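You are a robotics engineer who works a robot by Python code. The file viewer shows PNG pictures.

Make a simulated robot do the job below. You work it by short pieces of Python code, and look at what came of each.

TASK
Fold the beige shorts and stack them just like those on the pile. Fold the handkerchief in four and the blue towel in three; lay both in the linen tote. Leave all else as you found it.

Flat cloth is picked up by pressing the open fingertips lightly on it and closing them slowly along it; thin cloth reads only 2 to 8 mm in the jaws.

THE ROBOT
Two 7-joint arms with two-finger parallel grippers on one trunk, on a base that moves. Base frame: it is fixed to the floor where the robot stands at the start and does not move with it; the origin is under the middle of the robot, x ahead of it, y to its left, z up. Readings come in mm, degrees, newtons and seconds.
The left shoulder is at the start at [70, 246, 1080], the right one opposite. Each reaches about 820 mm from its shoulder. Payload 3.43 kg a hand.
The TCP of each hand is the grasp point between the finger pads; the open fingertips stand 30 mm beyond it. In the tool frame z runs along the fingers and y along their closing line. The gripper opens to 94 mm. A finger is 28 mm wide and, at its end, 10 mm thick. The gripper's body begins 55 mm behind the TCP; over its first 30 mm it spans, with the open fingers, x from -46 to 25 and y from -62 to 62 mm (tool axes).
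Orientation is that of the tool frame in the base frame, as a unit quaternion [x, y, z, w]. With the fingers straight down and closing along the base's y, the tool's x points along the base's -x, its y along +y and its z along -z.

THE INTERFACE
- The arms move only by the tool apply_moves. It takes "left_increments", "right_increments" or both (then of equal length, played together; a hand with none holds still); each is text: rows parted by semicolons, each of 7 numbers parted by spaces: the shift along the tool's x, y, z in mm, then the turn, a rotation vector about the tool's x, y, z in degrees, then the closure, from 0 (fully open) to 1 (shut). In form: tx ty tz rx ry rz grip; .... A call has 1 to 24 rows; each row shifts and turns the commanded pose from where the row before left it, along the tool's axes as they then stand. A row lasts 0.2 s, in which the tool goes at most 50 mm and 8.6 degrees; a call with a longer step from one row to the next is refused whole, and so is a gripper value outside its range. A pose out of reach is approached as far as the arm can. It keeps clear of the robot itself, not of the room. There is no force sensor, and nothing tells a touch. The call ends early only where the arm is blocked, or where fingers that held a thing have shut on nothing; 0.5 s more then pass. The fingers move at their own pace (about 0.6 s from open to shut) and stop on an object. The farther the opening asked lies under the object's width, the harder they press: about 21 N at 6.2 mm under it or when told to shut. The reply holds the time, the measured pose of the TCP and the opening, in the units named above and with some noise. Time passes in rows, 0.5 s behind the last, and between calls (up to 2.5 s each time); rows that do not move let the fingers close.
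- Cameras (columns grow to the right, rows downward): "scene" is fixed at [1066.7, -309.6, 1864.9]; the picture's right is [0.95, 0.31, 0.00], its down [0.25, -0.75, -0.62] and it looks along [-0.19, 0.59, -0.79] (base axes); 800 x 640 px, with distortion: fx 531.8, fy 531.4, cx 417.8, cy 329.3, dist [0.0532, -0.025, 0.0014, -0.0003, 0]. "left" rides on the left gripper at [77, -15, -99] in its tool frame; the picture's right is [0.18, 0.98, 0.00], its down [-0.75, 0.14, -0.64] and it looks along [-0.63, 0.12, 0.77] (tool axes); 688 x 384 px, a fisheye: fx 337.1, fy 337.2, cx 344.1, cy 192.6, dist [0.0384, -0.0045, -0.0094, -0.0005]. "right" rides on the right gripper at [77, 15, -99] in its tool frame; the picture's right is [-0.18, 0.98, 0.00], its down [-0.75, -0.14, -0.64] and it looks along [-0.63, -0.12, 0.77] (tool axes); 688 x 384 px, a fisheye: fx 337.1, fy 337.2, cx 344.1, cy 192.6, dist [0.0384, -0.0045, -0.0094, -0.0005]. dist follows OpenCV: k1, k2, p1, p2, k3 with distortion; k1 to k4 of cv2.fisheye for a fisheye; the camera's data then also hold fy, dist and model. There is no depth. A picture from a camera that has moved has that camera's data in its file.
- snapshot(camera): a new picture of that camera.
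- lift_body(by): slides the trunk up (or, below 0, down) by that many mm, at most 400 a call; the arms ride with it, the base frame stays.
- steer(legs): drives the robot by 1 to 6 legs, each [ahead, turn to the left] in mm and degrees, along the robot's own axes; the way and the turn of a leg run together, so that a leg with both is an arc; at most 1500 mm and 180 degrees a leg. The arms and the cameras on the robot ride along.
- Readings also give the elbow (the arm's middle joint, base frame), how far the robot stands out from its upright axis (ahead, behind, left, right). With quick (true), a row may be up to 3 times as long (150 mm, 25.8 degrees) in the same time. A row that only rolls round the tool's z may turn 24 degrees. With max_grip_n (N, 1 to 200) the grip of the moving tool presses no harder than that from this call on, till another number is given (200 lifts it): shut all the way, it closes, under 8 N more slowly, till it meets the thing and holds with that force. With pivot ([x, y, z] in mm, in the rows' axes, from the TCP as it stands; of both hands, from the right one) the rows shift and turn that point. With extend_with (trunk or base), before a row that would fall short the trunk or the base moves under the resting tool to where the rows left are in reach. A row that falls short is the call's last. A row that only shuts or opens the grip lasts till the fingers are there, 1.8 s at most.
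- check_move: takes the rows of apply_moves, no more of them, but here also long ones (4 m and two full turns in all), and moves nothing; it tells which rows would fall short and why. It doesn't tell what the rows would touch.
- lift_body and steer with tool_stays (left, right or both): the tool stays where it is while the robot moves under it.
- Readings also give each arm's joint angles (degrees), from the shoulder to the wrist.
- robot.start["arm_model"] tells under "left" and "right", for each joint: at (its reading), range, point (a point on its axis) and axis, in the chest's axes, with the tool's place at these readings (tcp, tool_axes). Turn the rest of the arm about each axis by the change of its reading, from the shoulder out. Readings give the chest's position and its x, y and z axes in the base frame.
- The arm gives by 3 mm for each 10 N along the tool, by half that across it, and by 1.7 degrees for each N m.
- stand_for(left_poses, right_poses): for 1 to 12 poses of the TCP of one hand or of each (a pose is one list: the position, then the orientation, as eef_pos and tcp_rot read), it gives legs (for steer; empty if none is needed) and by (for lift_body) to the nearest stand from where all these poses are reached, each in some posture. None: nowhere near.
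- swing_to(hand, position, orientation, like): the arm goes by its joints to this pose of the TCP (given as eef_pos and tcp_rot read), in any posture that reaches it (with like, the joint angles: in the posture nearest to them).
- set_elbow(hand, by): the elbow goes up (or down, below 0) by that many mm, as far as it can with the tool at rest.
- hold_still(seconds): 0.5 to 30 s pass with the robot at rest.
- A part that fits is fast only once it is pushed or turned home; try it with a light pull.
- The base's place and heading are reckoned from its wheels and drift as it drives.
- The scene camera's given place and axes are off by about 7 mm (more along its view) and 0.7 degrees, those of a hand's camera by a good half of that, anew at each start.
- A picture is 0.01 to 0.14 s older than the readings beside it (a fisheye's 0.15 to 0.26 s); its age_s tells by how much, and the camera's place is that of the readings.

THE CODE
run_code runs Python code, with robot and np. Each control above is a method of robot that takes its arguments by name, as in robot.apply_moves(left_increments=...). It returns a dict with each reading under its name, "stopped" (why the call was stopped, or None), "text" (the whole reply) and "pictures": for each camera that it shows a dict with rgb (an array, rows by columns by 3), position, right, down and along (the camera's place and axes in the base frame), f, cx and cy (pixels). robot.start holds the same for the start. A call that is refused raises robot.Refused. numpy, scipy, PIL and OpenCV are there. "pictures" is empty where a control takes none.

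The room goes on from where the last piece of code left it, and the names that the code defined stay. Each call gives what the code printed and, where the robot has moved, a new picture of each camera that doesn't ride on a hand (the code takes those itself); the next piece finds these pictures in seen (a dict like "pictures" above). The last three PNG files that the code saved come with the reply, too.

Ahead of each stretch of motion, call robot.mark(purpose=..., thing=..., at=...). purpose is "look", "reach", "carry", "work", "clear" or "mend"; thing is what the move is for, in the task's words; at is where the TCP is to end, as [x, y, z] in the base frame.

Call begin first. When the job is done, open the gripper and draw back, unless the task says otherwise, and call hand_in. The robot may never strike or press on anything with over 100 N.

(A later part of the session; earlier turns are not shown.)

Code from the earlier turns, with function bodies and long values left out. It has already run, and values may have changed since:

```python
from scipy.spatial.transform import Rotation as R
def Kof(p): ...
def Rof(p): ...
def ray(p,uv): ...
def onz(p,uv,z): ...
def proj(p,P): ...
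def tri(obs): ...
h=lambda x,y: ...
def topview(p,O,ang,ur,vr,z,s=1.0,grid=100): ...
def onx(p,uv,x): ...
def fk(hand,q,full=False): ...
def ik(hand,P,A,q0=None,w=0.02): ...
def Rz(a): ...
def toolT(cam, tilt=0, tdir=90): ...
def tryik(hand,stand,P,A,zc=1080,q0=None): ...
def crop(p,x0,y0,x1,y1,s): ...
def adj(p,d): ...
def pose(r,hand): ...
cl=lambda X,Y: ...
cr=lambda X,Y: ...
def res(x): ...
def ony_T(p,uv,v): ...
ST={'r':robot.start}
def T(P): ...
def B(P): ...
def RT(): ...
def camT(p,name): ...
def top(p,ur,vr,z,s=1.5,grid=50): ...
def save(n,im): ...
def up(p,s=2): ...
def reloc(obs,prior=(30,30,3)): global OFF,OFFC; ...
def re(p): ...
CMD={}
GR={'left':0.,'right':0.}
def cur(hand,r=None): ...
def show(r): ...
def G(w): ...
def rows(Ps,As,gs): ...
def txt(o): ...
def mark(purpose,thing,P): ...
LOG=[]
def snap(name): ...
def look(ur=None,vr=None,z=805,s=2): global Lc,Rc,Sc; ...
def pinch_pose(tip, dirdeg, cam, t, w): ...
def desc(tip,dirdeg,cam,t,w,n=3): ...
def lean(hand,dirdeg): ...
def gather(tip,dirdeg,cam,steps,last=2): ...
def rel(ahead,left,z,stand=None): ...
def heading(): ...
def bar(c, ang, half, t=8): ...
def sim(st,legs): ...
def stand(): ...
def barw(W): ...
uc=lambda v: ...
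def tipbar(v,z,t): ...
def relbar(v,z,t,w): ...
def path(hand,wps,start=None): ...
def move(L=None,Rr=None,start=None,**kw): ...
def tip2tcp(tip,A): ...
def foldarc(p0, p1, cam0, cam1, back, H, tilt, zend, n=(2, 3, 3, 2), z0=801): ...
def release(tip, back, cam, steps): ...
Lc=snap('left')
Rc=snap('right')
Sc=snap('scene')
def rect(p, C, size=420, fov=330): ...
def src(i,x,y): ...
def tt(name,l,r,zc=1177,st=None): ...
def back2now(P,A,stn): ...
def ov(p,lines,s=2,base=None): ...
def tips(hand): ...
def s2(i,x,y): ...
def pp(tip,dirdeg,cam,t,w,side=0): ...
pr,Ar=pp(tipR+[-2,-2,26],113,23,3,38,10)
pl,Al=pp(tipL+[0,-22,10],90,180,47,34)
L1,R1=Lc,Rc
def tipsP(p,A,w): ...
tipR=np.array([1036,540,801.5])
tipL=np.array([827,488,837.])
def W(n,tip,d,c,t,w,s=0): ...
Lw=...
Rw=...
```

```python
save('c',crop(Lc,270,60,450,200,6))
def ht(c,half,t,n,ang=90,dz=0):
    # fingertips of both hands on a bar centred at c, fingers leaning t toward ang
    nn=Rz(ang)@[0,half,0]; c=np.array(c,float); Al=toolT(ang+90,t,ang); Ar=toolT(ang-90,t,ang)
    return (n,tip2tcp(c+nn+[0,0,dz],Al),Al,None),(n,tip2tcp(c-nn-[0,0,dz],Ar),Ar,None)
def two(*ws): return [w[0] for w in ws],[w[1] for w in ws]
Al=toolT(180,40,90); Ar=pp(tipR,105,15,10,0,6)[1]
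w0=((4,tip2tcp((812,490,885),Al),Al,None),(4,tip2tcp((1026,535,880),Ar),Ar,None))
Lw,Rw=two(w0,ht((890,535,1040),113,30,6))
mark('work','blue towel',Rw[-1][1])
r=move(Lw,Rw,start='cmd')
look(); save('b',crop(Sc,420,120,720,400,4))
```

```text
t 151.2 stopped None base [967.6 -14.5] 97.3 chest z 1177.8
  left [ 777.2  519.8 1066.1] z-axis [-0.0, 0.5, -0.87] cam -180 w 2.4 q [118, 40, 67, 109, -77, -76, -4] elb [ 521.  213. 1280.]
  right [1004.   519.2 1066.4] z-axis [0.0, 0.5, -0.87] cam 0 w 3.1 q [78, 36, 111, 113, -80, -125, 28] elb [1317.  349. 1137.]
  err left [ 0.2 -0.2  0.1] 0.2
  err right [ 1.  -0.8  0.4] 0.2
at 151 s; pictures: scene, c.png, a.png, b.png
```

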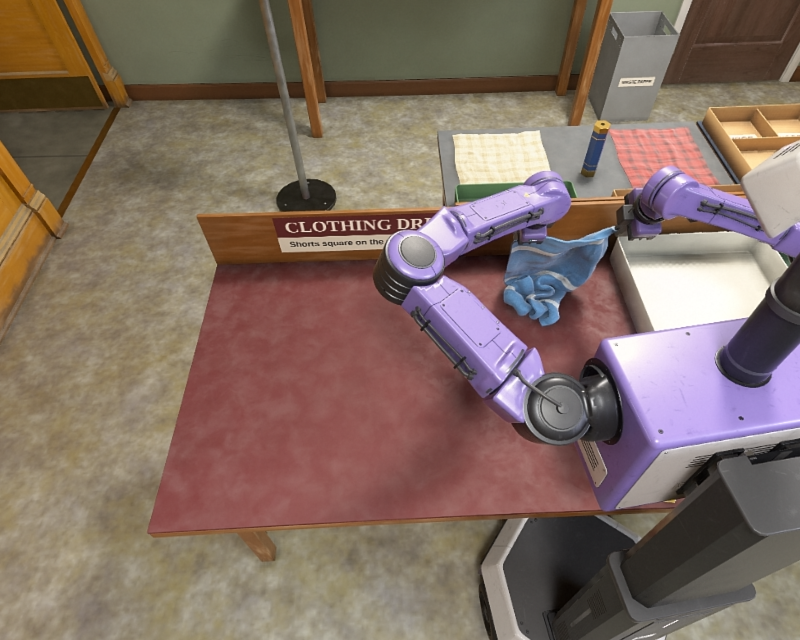

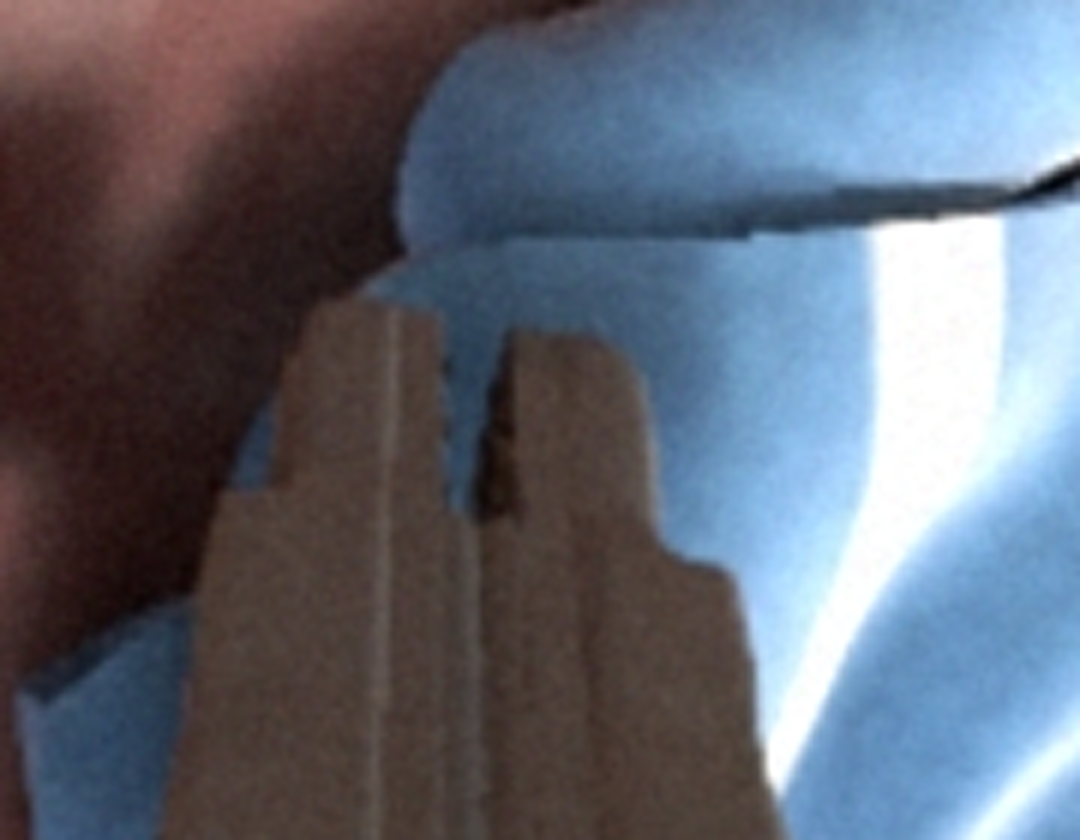

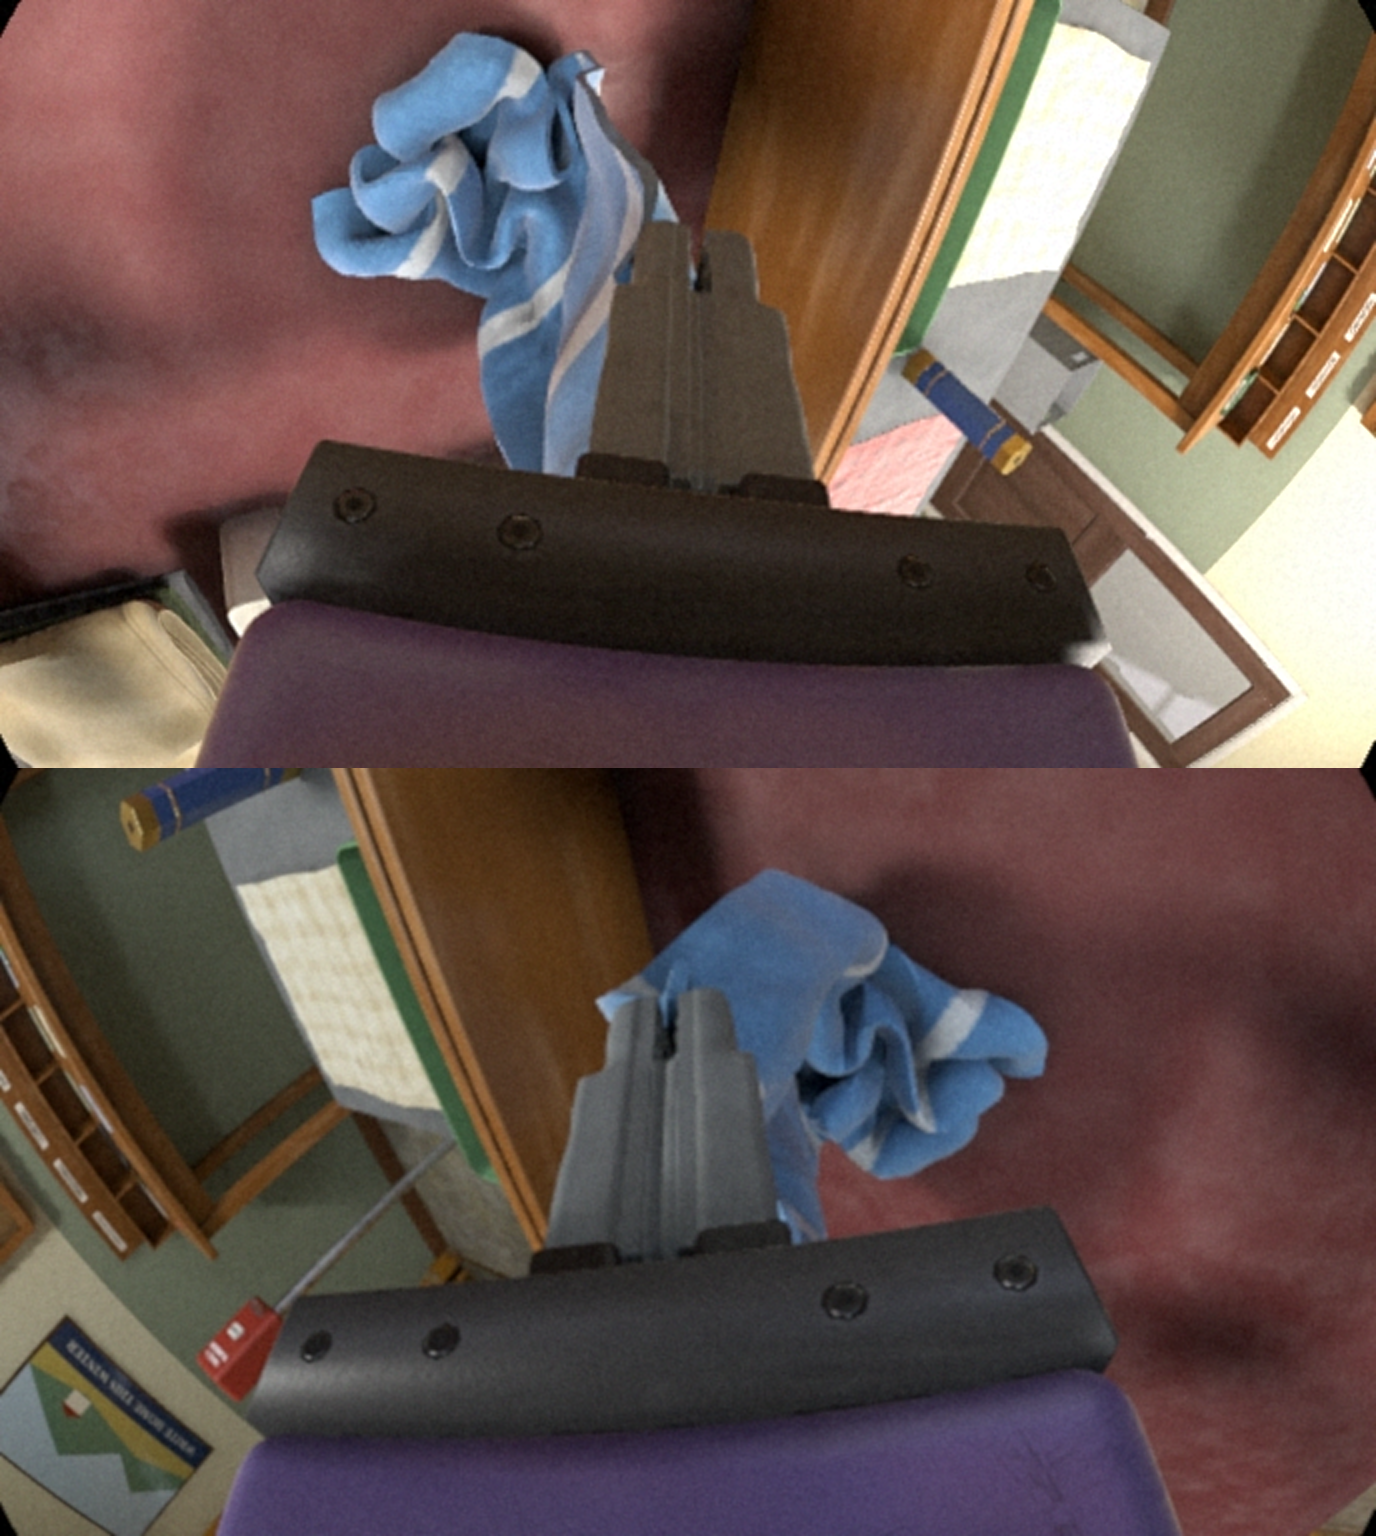

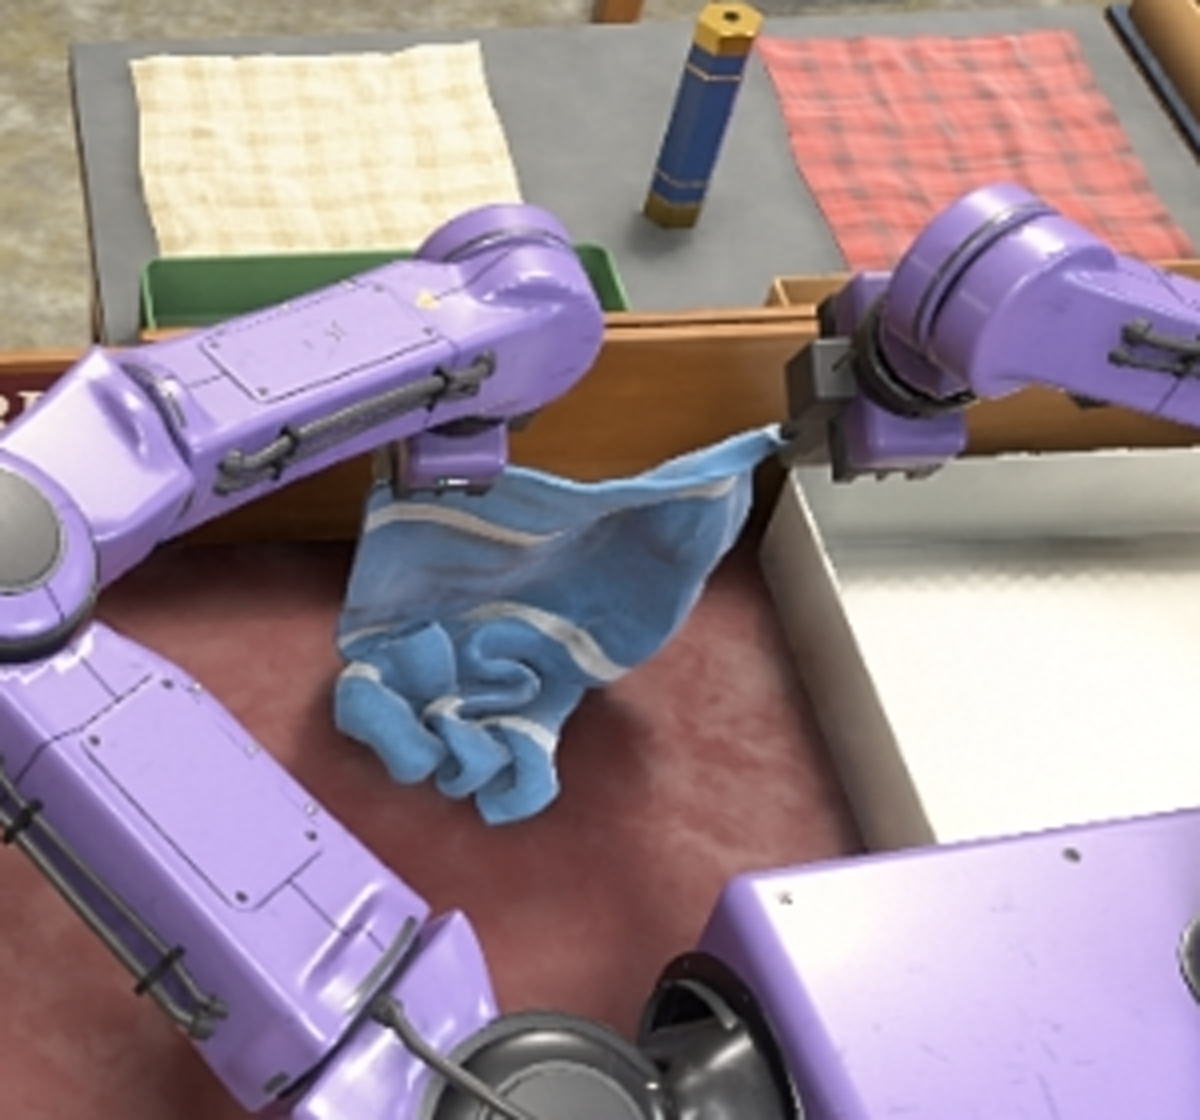

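```python
Lw,Rw=two(ht((865,555,1190),116,38,6),ht((842,580,1345),119,48,7))
mark('work','blue towel',Rw[-1][1])
r=move(Lw,Rw,start='cmd')
look(); save('b',crop(Sc,420,60,760,400,3))
```

```text
t 154.0 stopped stopped in row 10 (left hand): the held thing left the tool; the commanded pose is now the measured one base [967.6 -14.5] 97.3 chest z 1177.8
  left [ 734.2  548.4 1297.7] z-axis [0.0, 0.68, -0.73] cam -180 w 0.0 q [133, 41, 78, 92, -61, -88, -19] elb [ 525.  175. 1336.]
  right [ 971.3  546.7 1297.8] z-axis [-0.0, 0.68, -0.73] cam 0 w 3.1 q [106, 23, 115, 91, -66, -137, 27] elb [1253.  358. 1264.]
  err left [ 11.2  -9.3 -67.4] 5.2
  err right [ 10.3 -11.  -67.3] 5.0
at 154 s; pictures: scene, a.png, b.png
```

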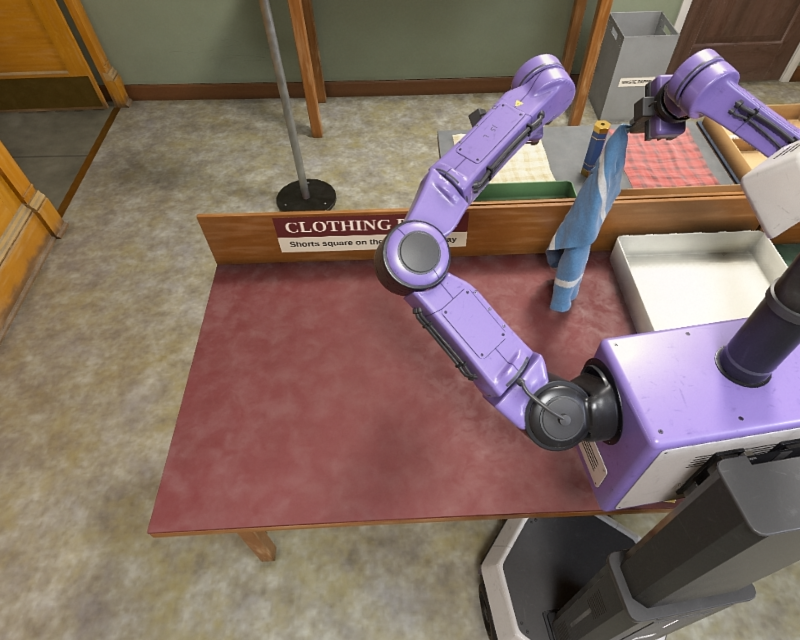

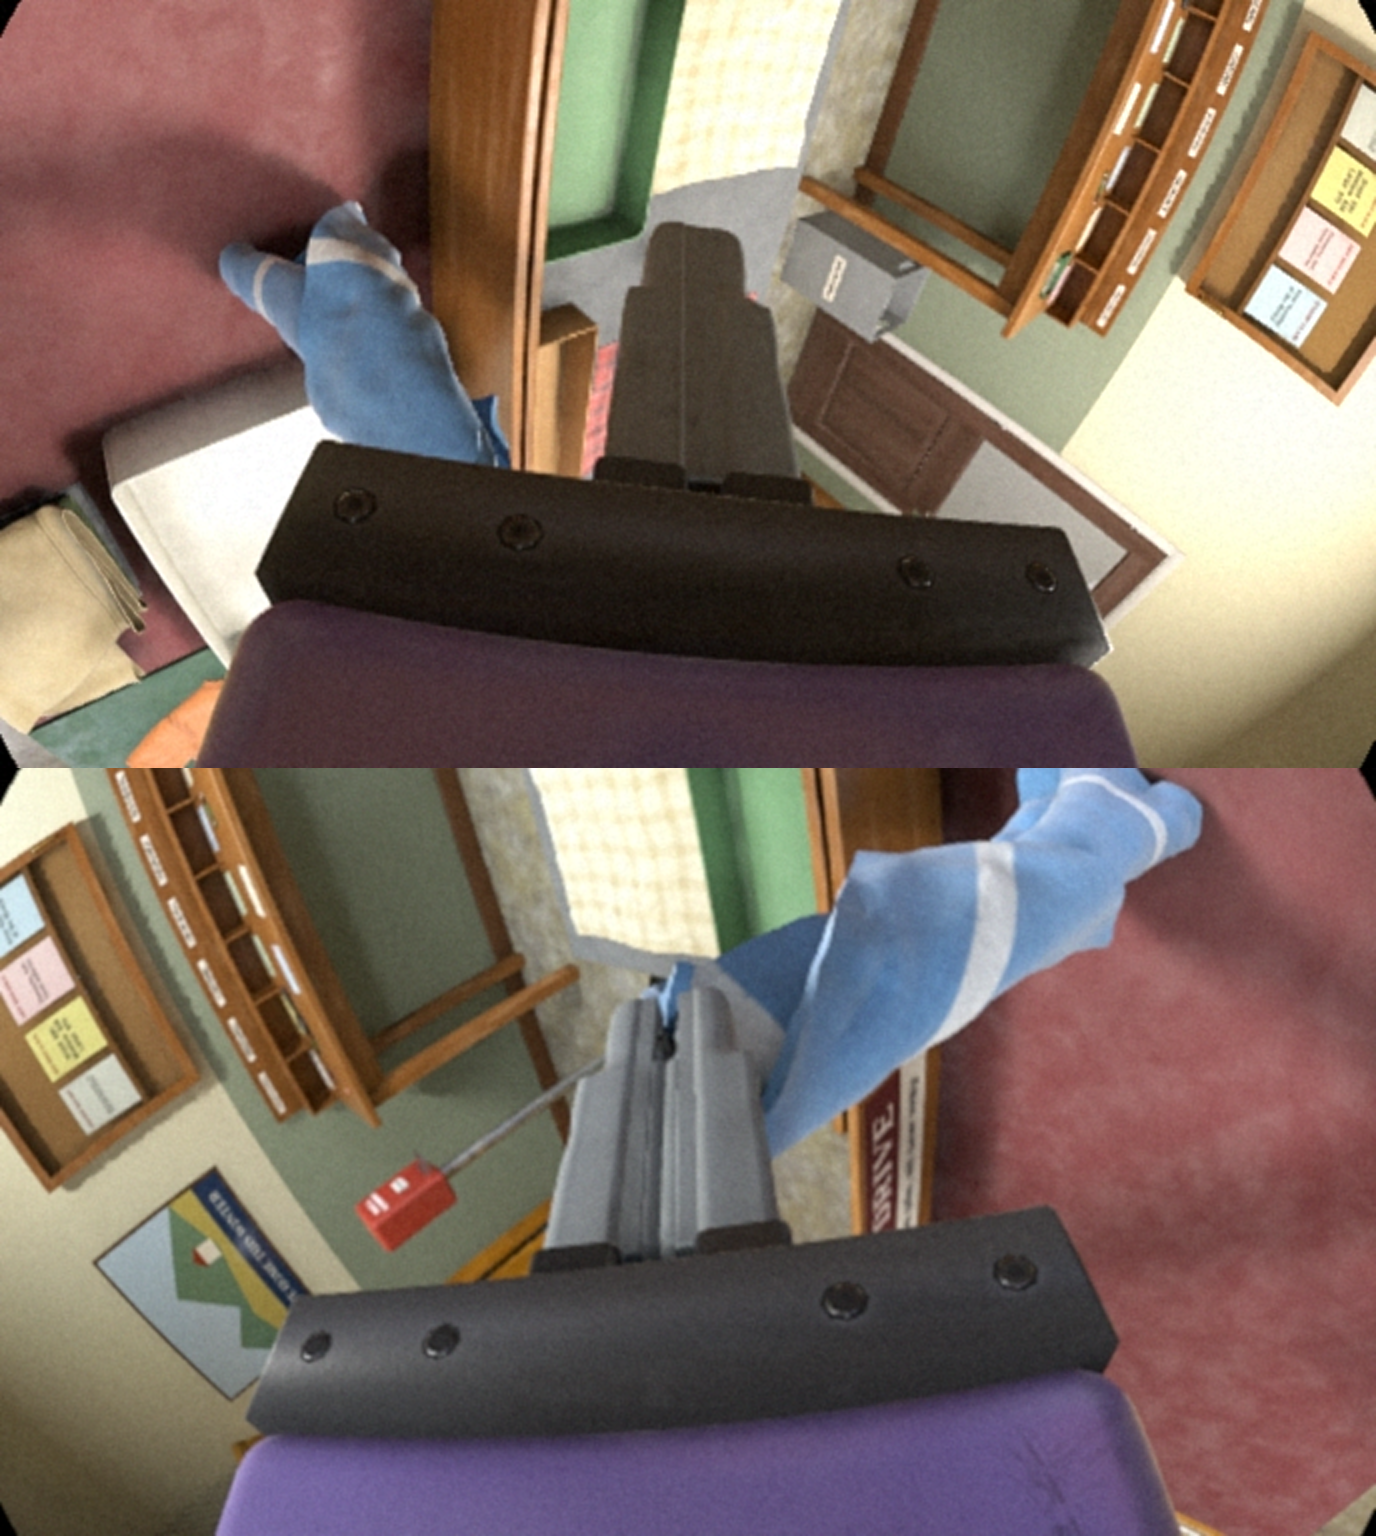

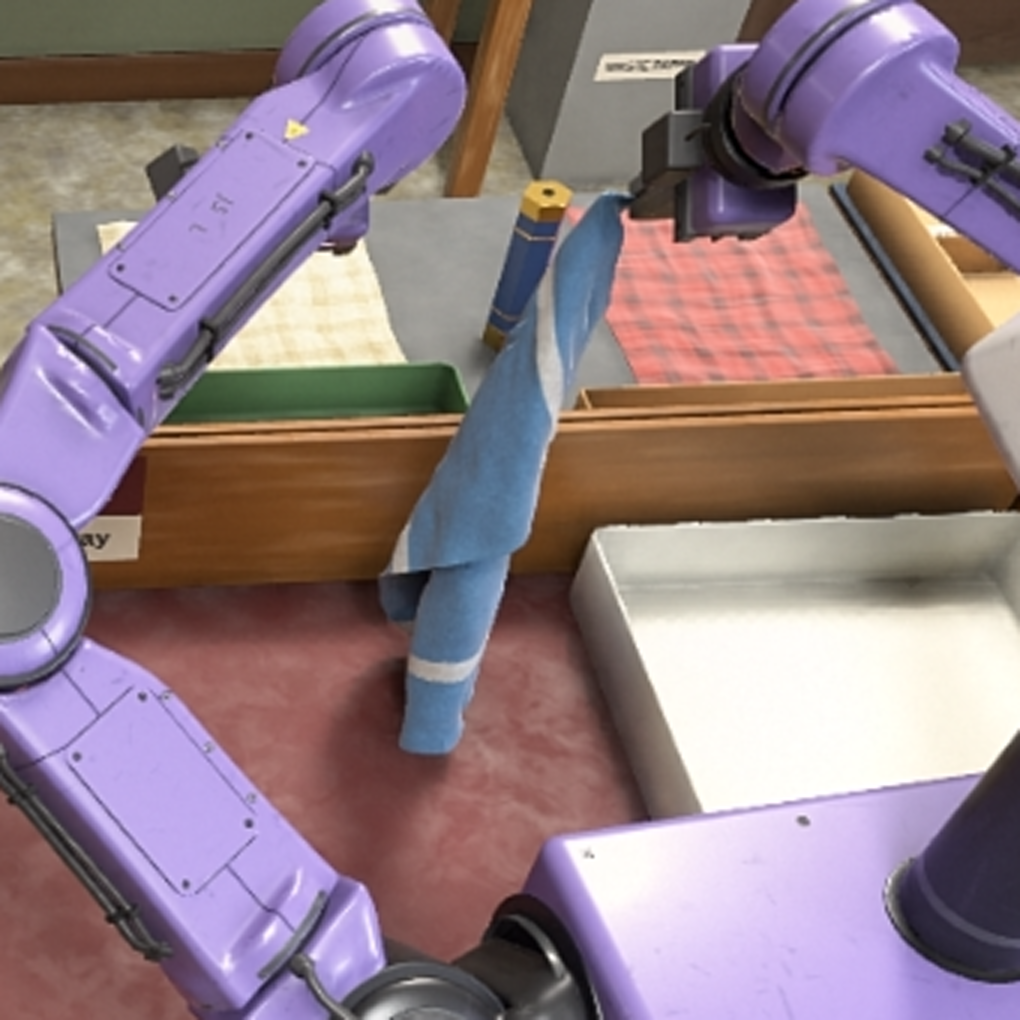

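```python
GR['left']=1.0
for hd in('left','right'): CMD[hd]=cur(hd)
def avg(name,n=6):
    ps=[snap(name) for _ in range(n)]; p=dict(ps[-1]); p['rgb']=np.mean([q['rgb'] for q in ps],0).astype(np.uint8); del LOG[-n:]; LOG.append(p); return p
Lc,Rc,Sc=avg('left'),avg('right'),avg('scene')
save('a',crop(Sc,520,110,660,330,6)); save('b',crop(Rc,300,0,620,220,4)); save('c',crop(Lc,90,80,290,250,6))
```

```text
at 159 s; pictures: a.png, b.png, c.png
```

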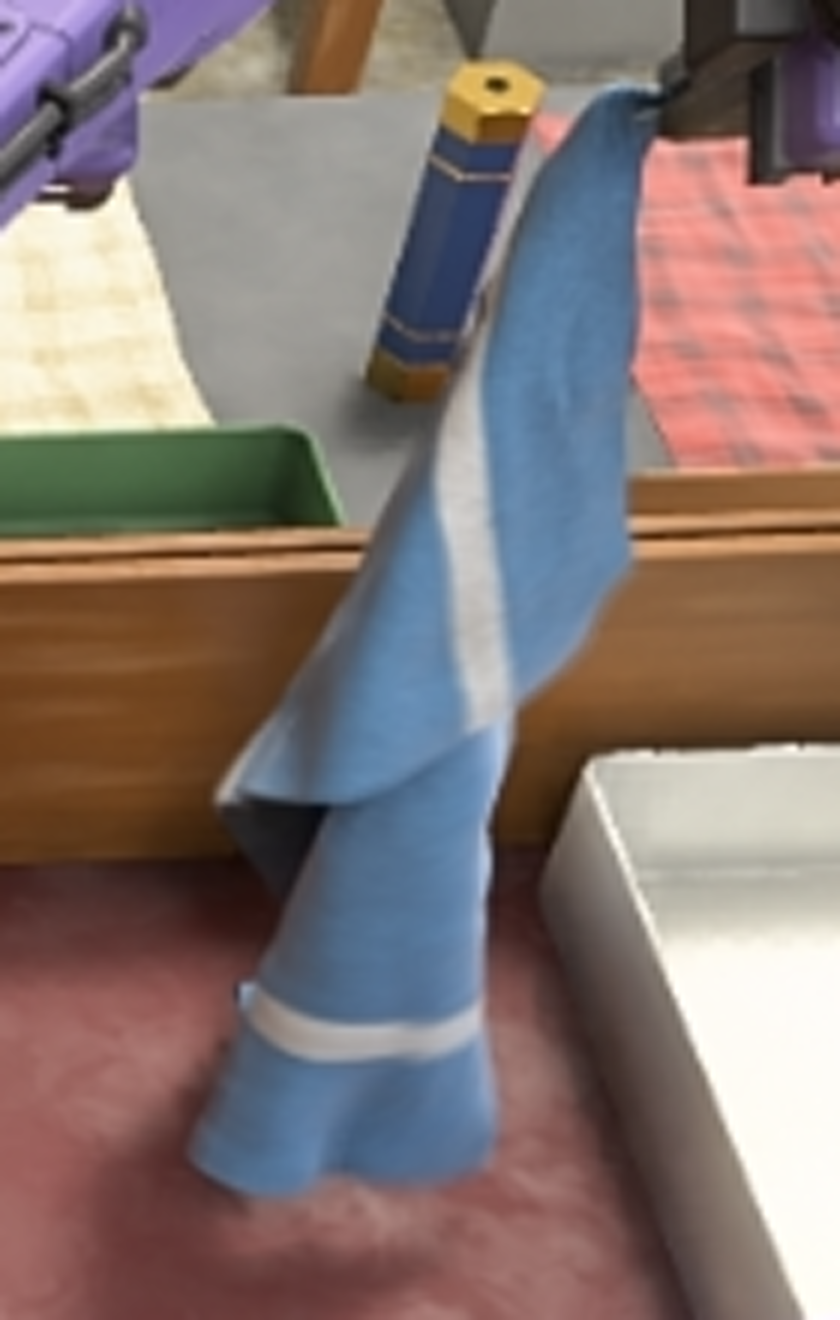

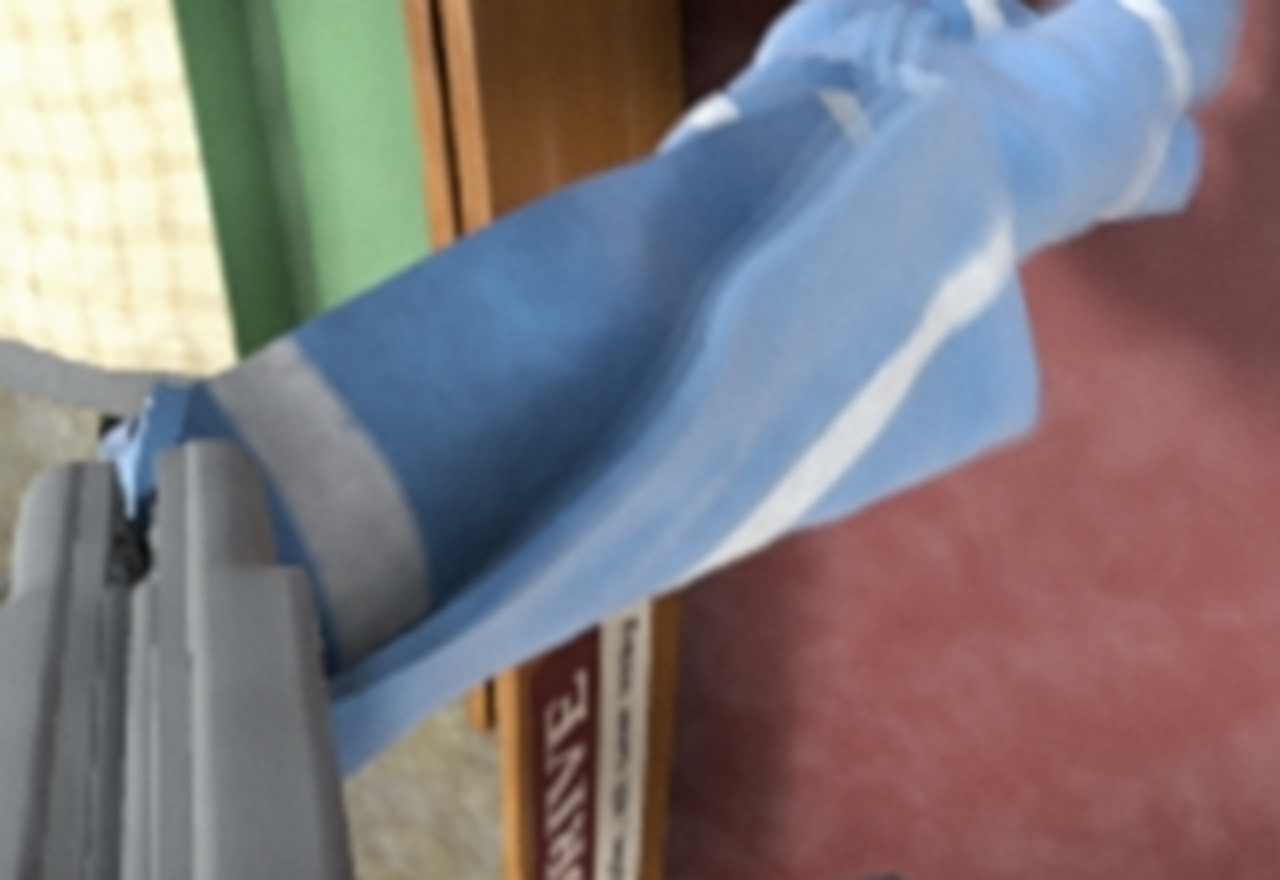

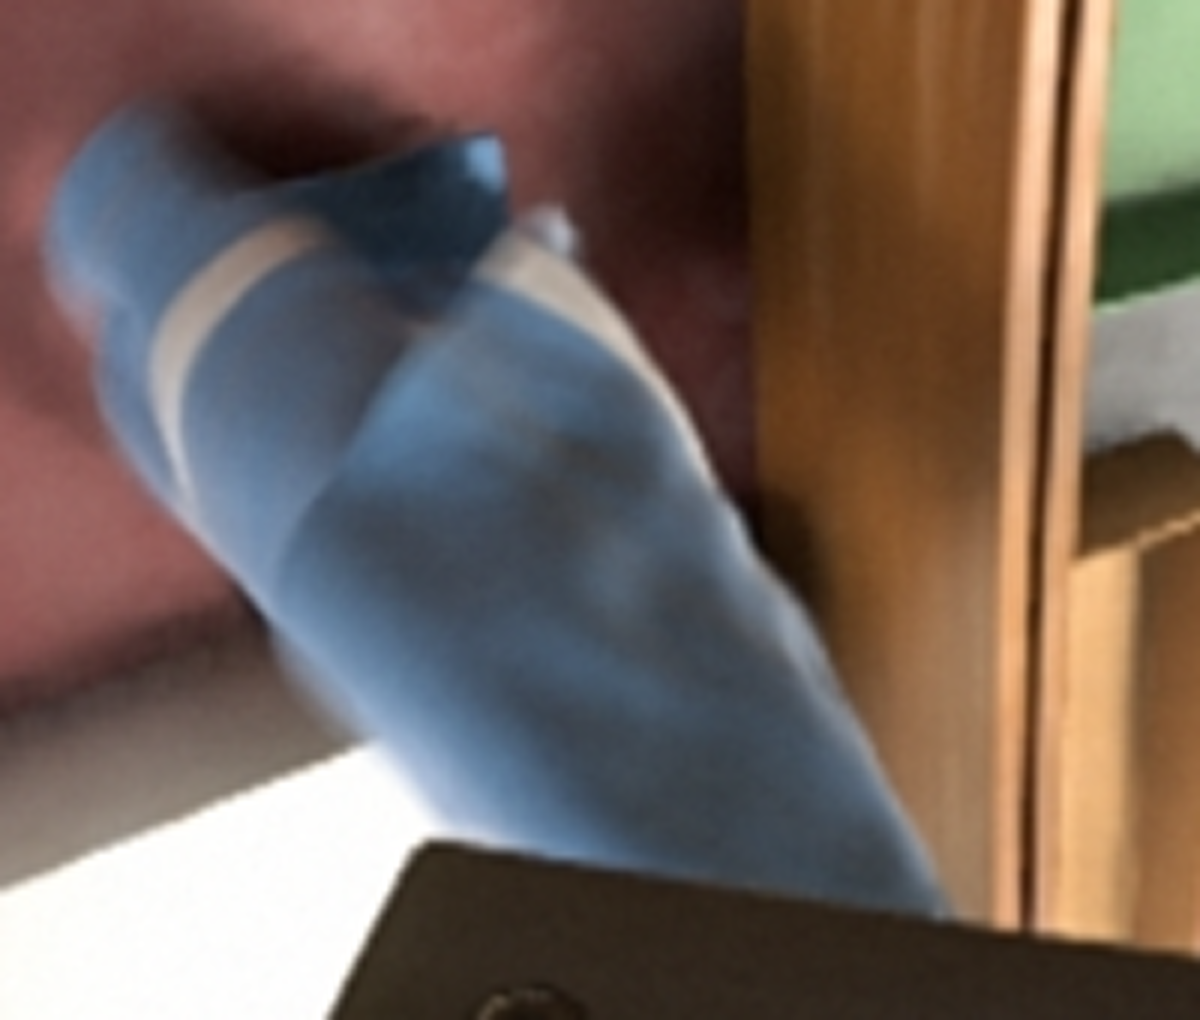

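```python
Lc,Rc,Sc=snap('left'),snap('right'),snap('scene')
save('a',crop(Sc,520,110,660,330,6)); save('b',crop(Rc,300,0,620,220,4)); save('c',crop(Lc,90,80,290,250,6))
```

```text
at 161 s; pictures: a.png, b.png, c.png
```

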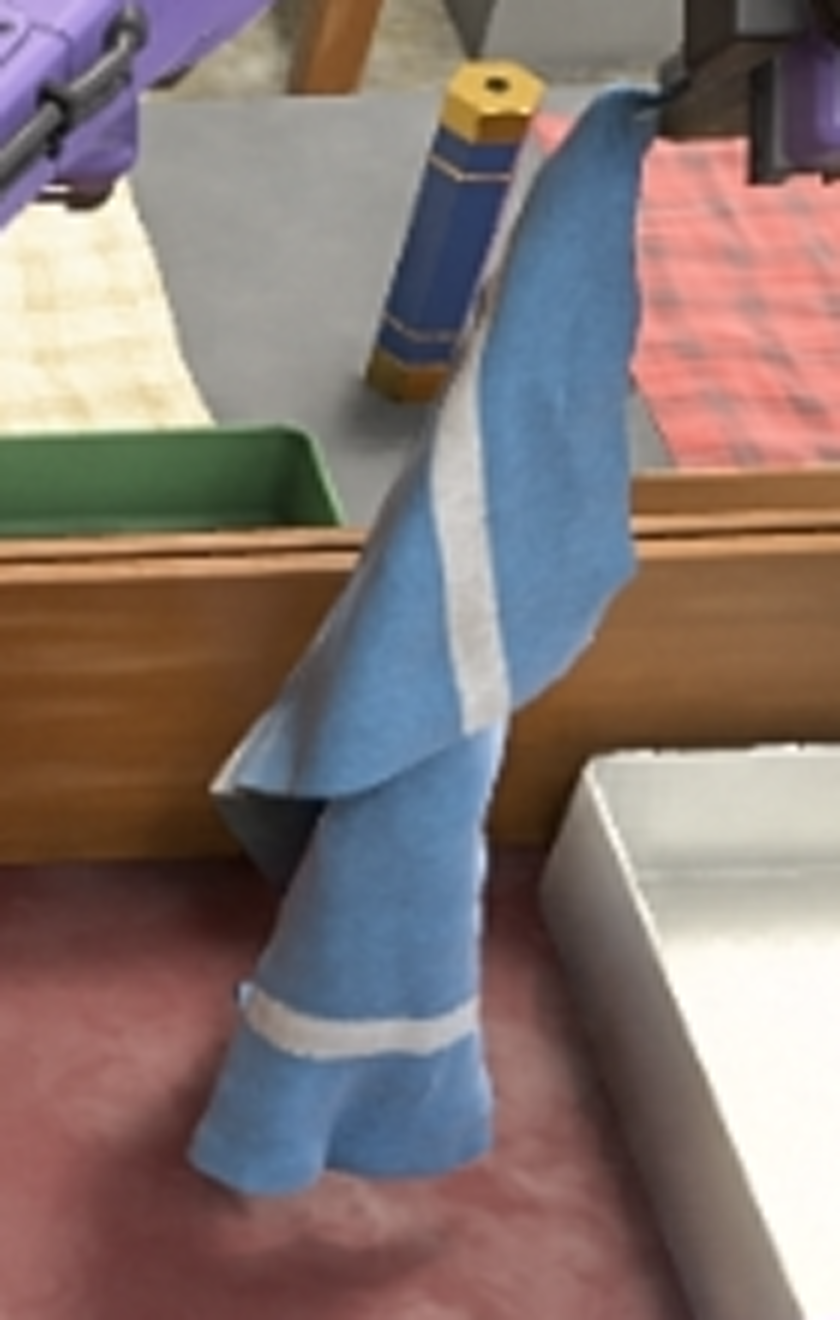

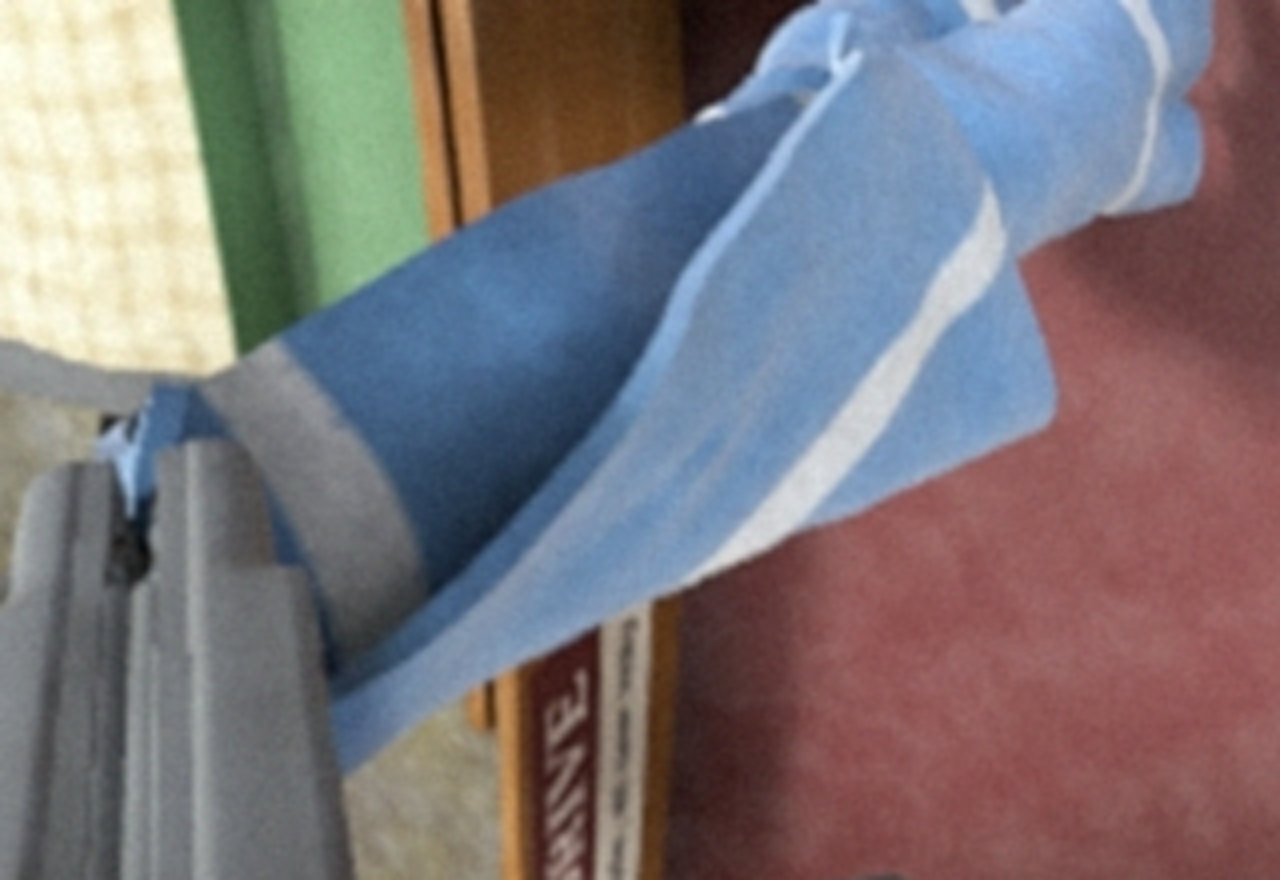

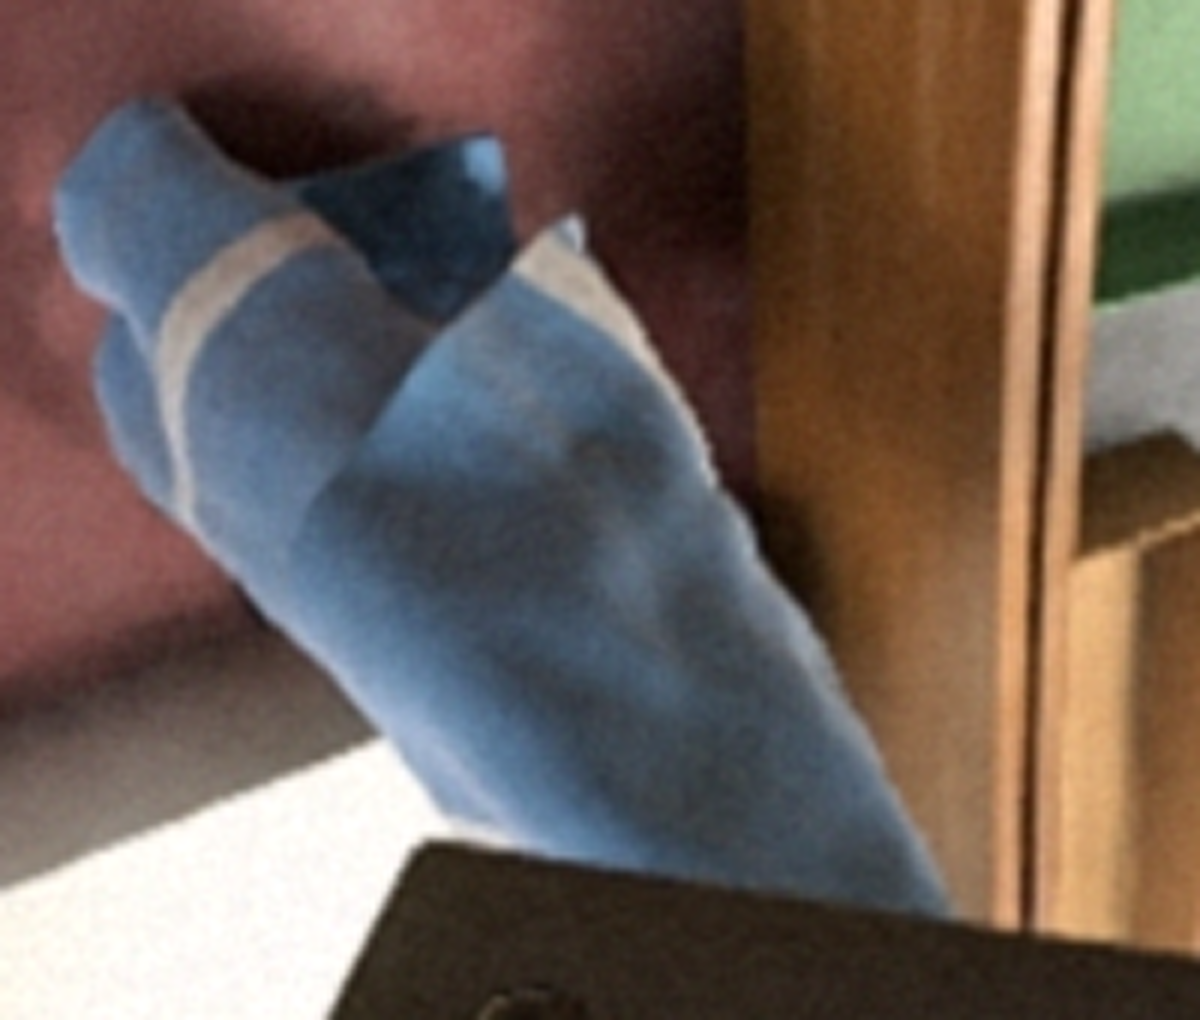

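```python
def cs(x,y): return np.array([520+(x+.5)/6-.5,110+(y+.5)/6-.5])
def cr(x,y): return np.array([300+(x+.5)/4-.5,(y+.5)/4-.5])
def cl(x,y): return np.array([90+(x+.5)/6-.5,80+(y+.5)/6-.5])
Sc2=dict(Sc); Sc2['position']=np.array(Sc['position'])+[11,-2,0]
p,A=cur('right'); tipr=p+30*A[:,2]; print('right tip',tipr,(proj(Sc2,tipr)[0]-[520,110])*6)
for nm,a,b in [('corner',(635,570),(860,55)),('kink',(595,635),(915,62)),('stripe1',(507,710),(985,180)),('stripe2',(465,733),(1005,250))]:
    print(nm,tri([(Sc2,cs(*a)),(Rc,cr(*b))]))
print('midstripe',tri([(Sc2,cs(225,790)),(Lc,cl(530,255))]))
# the short edge: closest rays
ea=[(645,150),(638,200),(640,260),(638,330),(630,400),(632,480),(635,570)]
eb=np.array([(330,700),(430,590),(520,510),(600,420),(650,340),(690,260),(760,170),(820,90),(860,55)],float)
ebd=np.vstack([np.linspace(eb[i],eb[i+1],20) for i in range(len(eb)-1)])
for a in ea:
    res=[tri([(Sc2,cs(*a)),(Rc,cr(*b))]) for b in ebd]; k=int(np.argmin([x[1][0] for x in res])); print(a,ebd[k].round(),res[k])
print('bottom',onz(Sc2,cs(240,1190),802),onz(Sc2,cs(490,1150),802),onz(Lc,cl(495,138),803))
```

```text
right tip [ 971.2  567.1 1275.8] [686.   99.8]
corner (array([ 999.3,  541.7, 1108.9]), [0.8, 0.8])
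kink (array([ 993.2,  538.9, 1081.3]), [0.2, 0.2])
stripe1 (array([ 964.7,  527.7, 1057.3]), [0.7, 0.7])
stripe2 (array([ 948.6,  522.1, 1052.6]), [1.5, 1.5])
midstripe (array([891.5, 590.1, 959.6]), [3.6, 3.6])
(645, 150) [330. 700.] (array([ 955. ,  550.9, 1269.2]), [0.7, 0.7])
(638, 200) [409. 613.] (array([ 957.8,  550.2, 1252.5]), [0.0, 0.0])
(640, 260) [520. 510.] (array([ 963.5,  545.9, 1233.1]), [0.1, 0.1])
(638, 330) [621. 386.] (array([ 970.5,  544.3, 1207.4]), [0.0, 0.0])
(630, 400) [690. 260.] (array([ 978.5,  547.7, 1176.8]), [0.1, 0.1])
(632, 480) [776. 149.] (array([ 988.6,  545.7, 1144.8]), [0.1, 0.1])
(635, 570) [860.  55.] (array([ 999.3,  541.7, 1108.9]), [0.8, 0.8])
bottom [918.3 512.2 802. ] [1030.   529.4  802. ] [934.3 628.3 803. ]
at 161 s; pictures: none, as the robot has not moved
```

```python
Ar=toolT(-90,14,80); Al=toolT(270,58,90)
Ar1=toolT(-30,30,85); Al1=toolT(215,48,90)
Rw=[(7,tip2tcp((978,545,1340),Ar1),Ar1,None),(11,tip2tcp((985,510,1352),Ar),Ar,None)]
Lw=[(7,tip2tcp((780,470,1230),Al1),Al1,40),(11,tip2tcp((915,405,1165),Al),Al,50)]
move(Lw,Rw,check=True)
QQ={'left':np.array(ST['r']['left_joint angles']),'right':np.array(ST['r']['right_joint angles'])}
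tt('a',((780,470,1230),Al1),((978,545,1340),Ar1),st=stand()); tt('b',((915,405,1165),Al),((985,510,1352),Ar),st=stand())
```

```text
left 18 rows max 19.9 5.1
right 18 rows max 12.8 5.6
every row is in reach
a          l [143, 50, 73, 123, -68, -85, 38] e0.0 el[497, 130, 1339]  r [125, 16, 102, 69, -38, -142, 53] e0.0 el[1226, 320, 1348]
b          l [149, 23, 72, 135, -80, -84, 134] e0.0 el[611, 161, 1412]  r [141, 10, 77, 54, -4, -142, 106] e0.0 el[1203, 275, 1398]
at 161 s; pictures: scene
```

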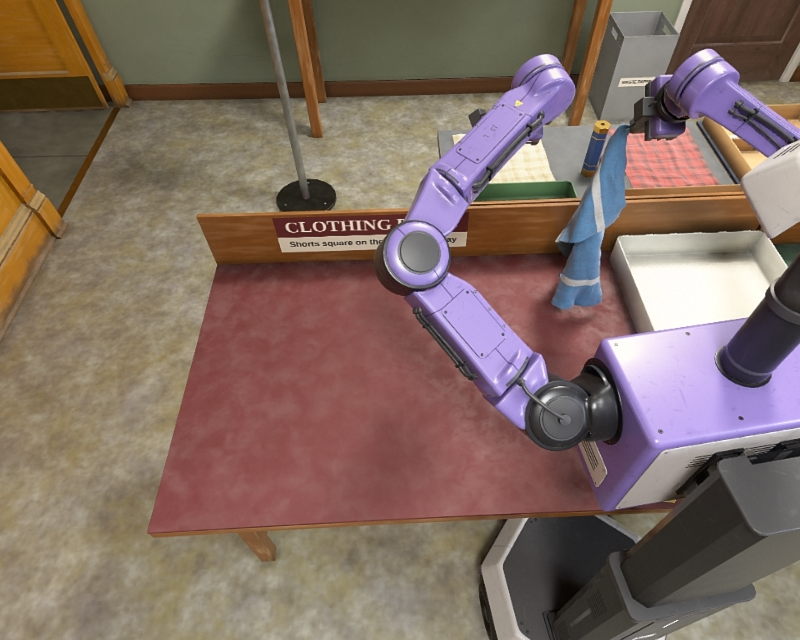

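```python
mark('mend','blue towel',Lw[-1][1])
r=move(Lw,Rw)
r=robot.hold_still(seconds=2); show(r)
look(); save('b',crop(Sc,480,20,740,340,4))
```

```text
t 165.0 stopped None base [967.6 -14.5] 97.3 chest z 1178.1
  left [ 913.8  379.2 1180.6] z-axis [0.0, 0.85, -0.53] cam -90 w 49.0 q [152, 22, 70, 135, -81, -80, 134] elb [ 615.  150. 1420.]
  right [ 982.9  502.8 1381.4] z-axis [0.04, 0.24, -0.97] cam -90 w 2.9 q [143, 10, 73, 54, -4, -138, 102] elb [1202.  268. 1404.]
  err left [-1.2 -0.3 -0.3] 0.4
  err right [-0.9 -0.1  0.3] 0.4
t 167.1 stopped None base [967.6 -14.5] 97.3 chest z 1178.1
  left [ 914.8  379.5 1180.5] z-axis [0.01, 0.85, -0.52] cam -90 w 49.0 q [152, 21, 70, 134, -81, -80, 134] elb [ 616.  149. 1420.]
  right [ 983.3  502.8 1381.5] z-axis [0.04, 0.24, -0.97] cam -90 w 2.9 q [143, 10, 73, 54, -4, -138, 102] elb [1202.  268. 1404.]
at 167 s; pictures: scene, a.png, b.png
```

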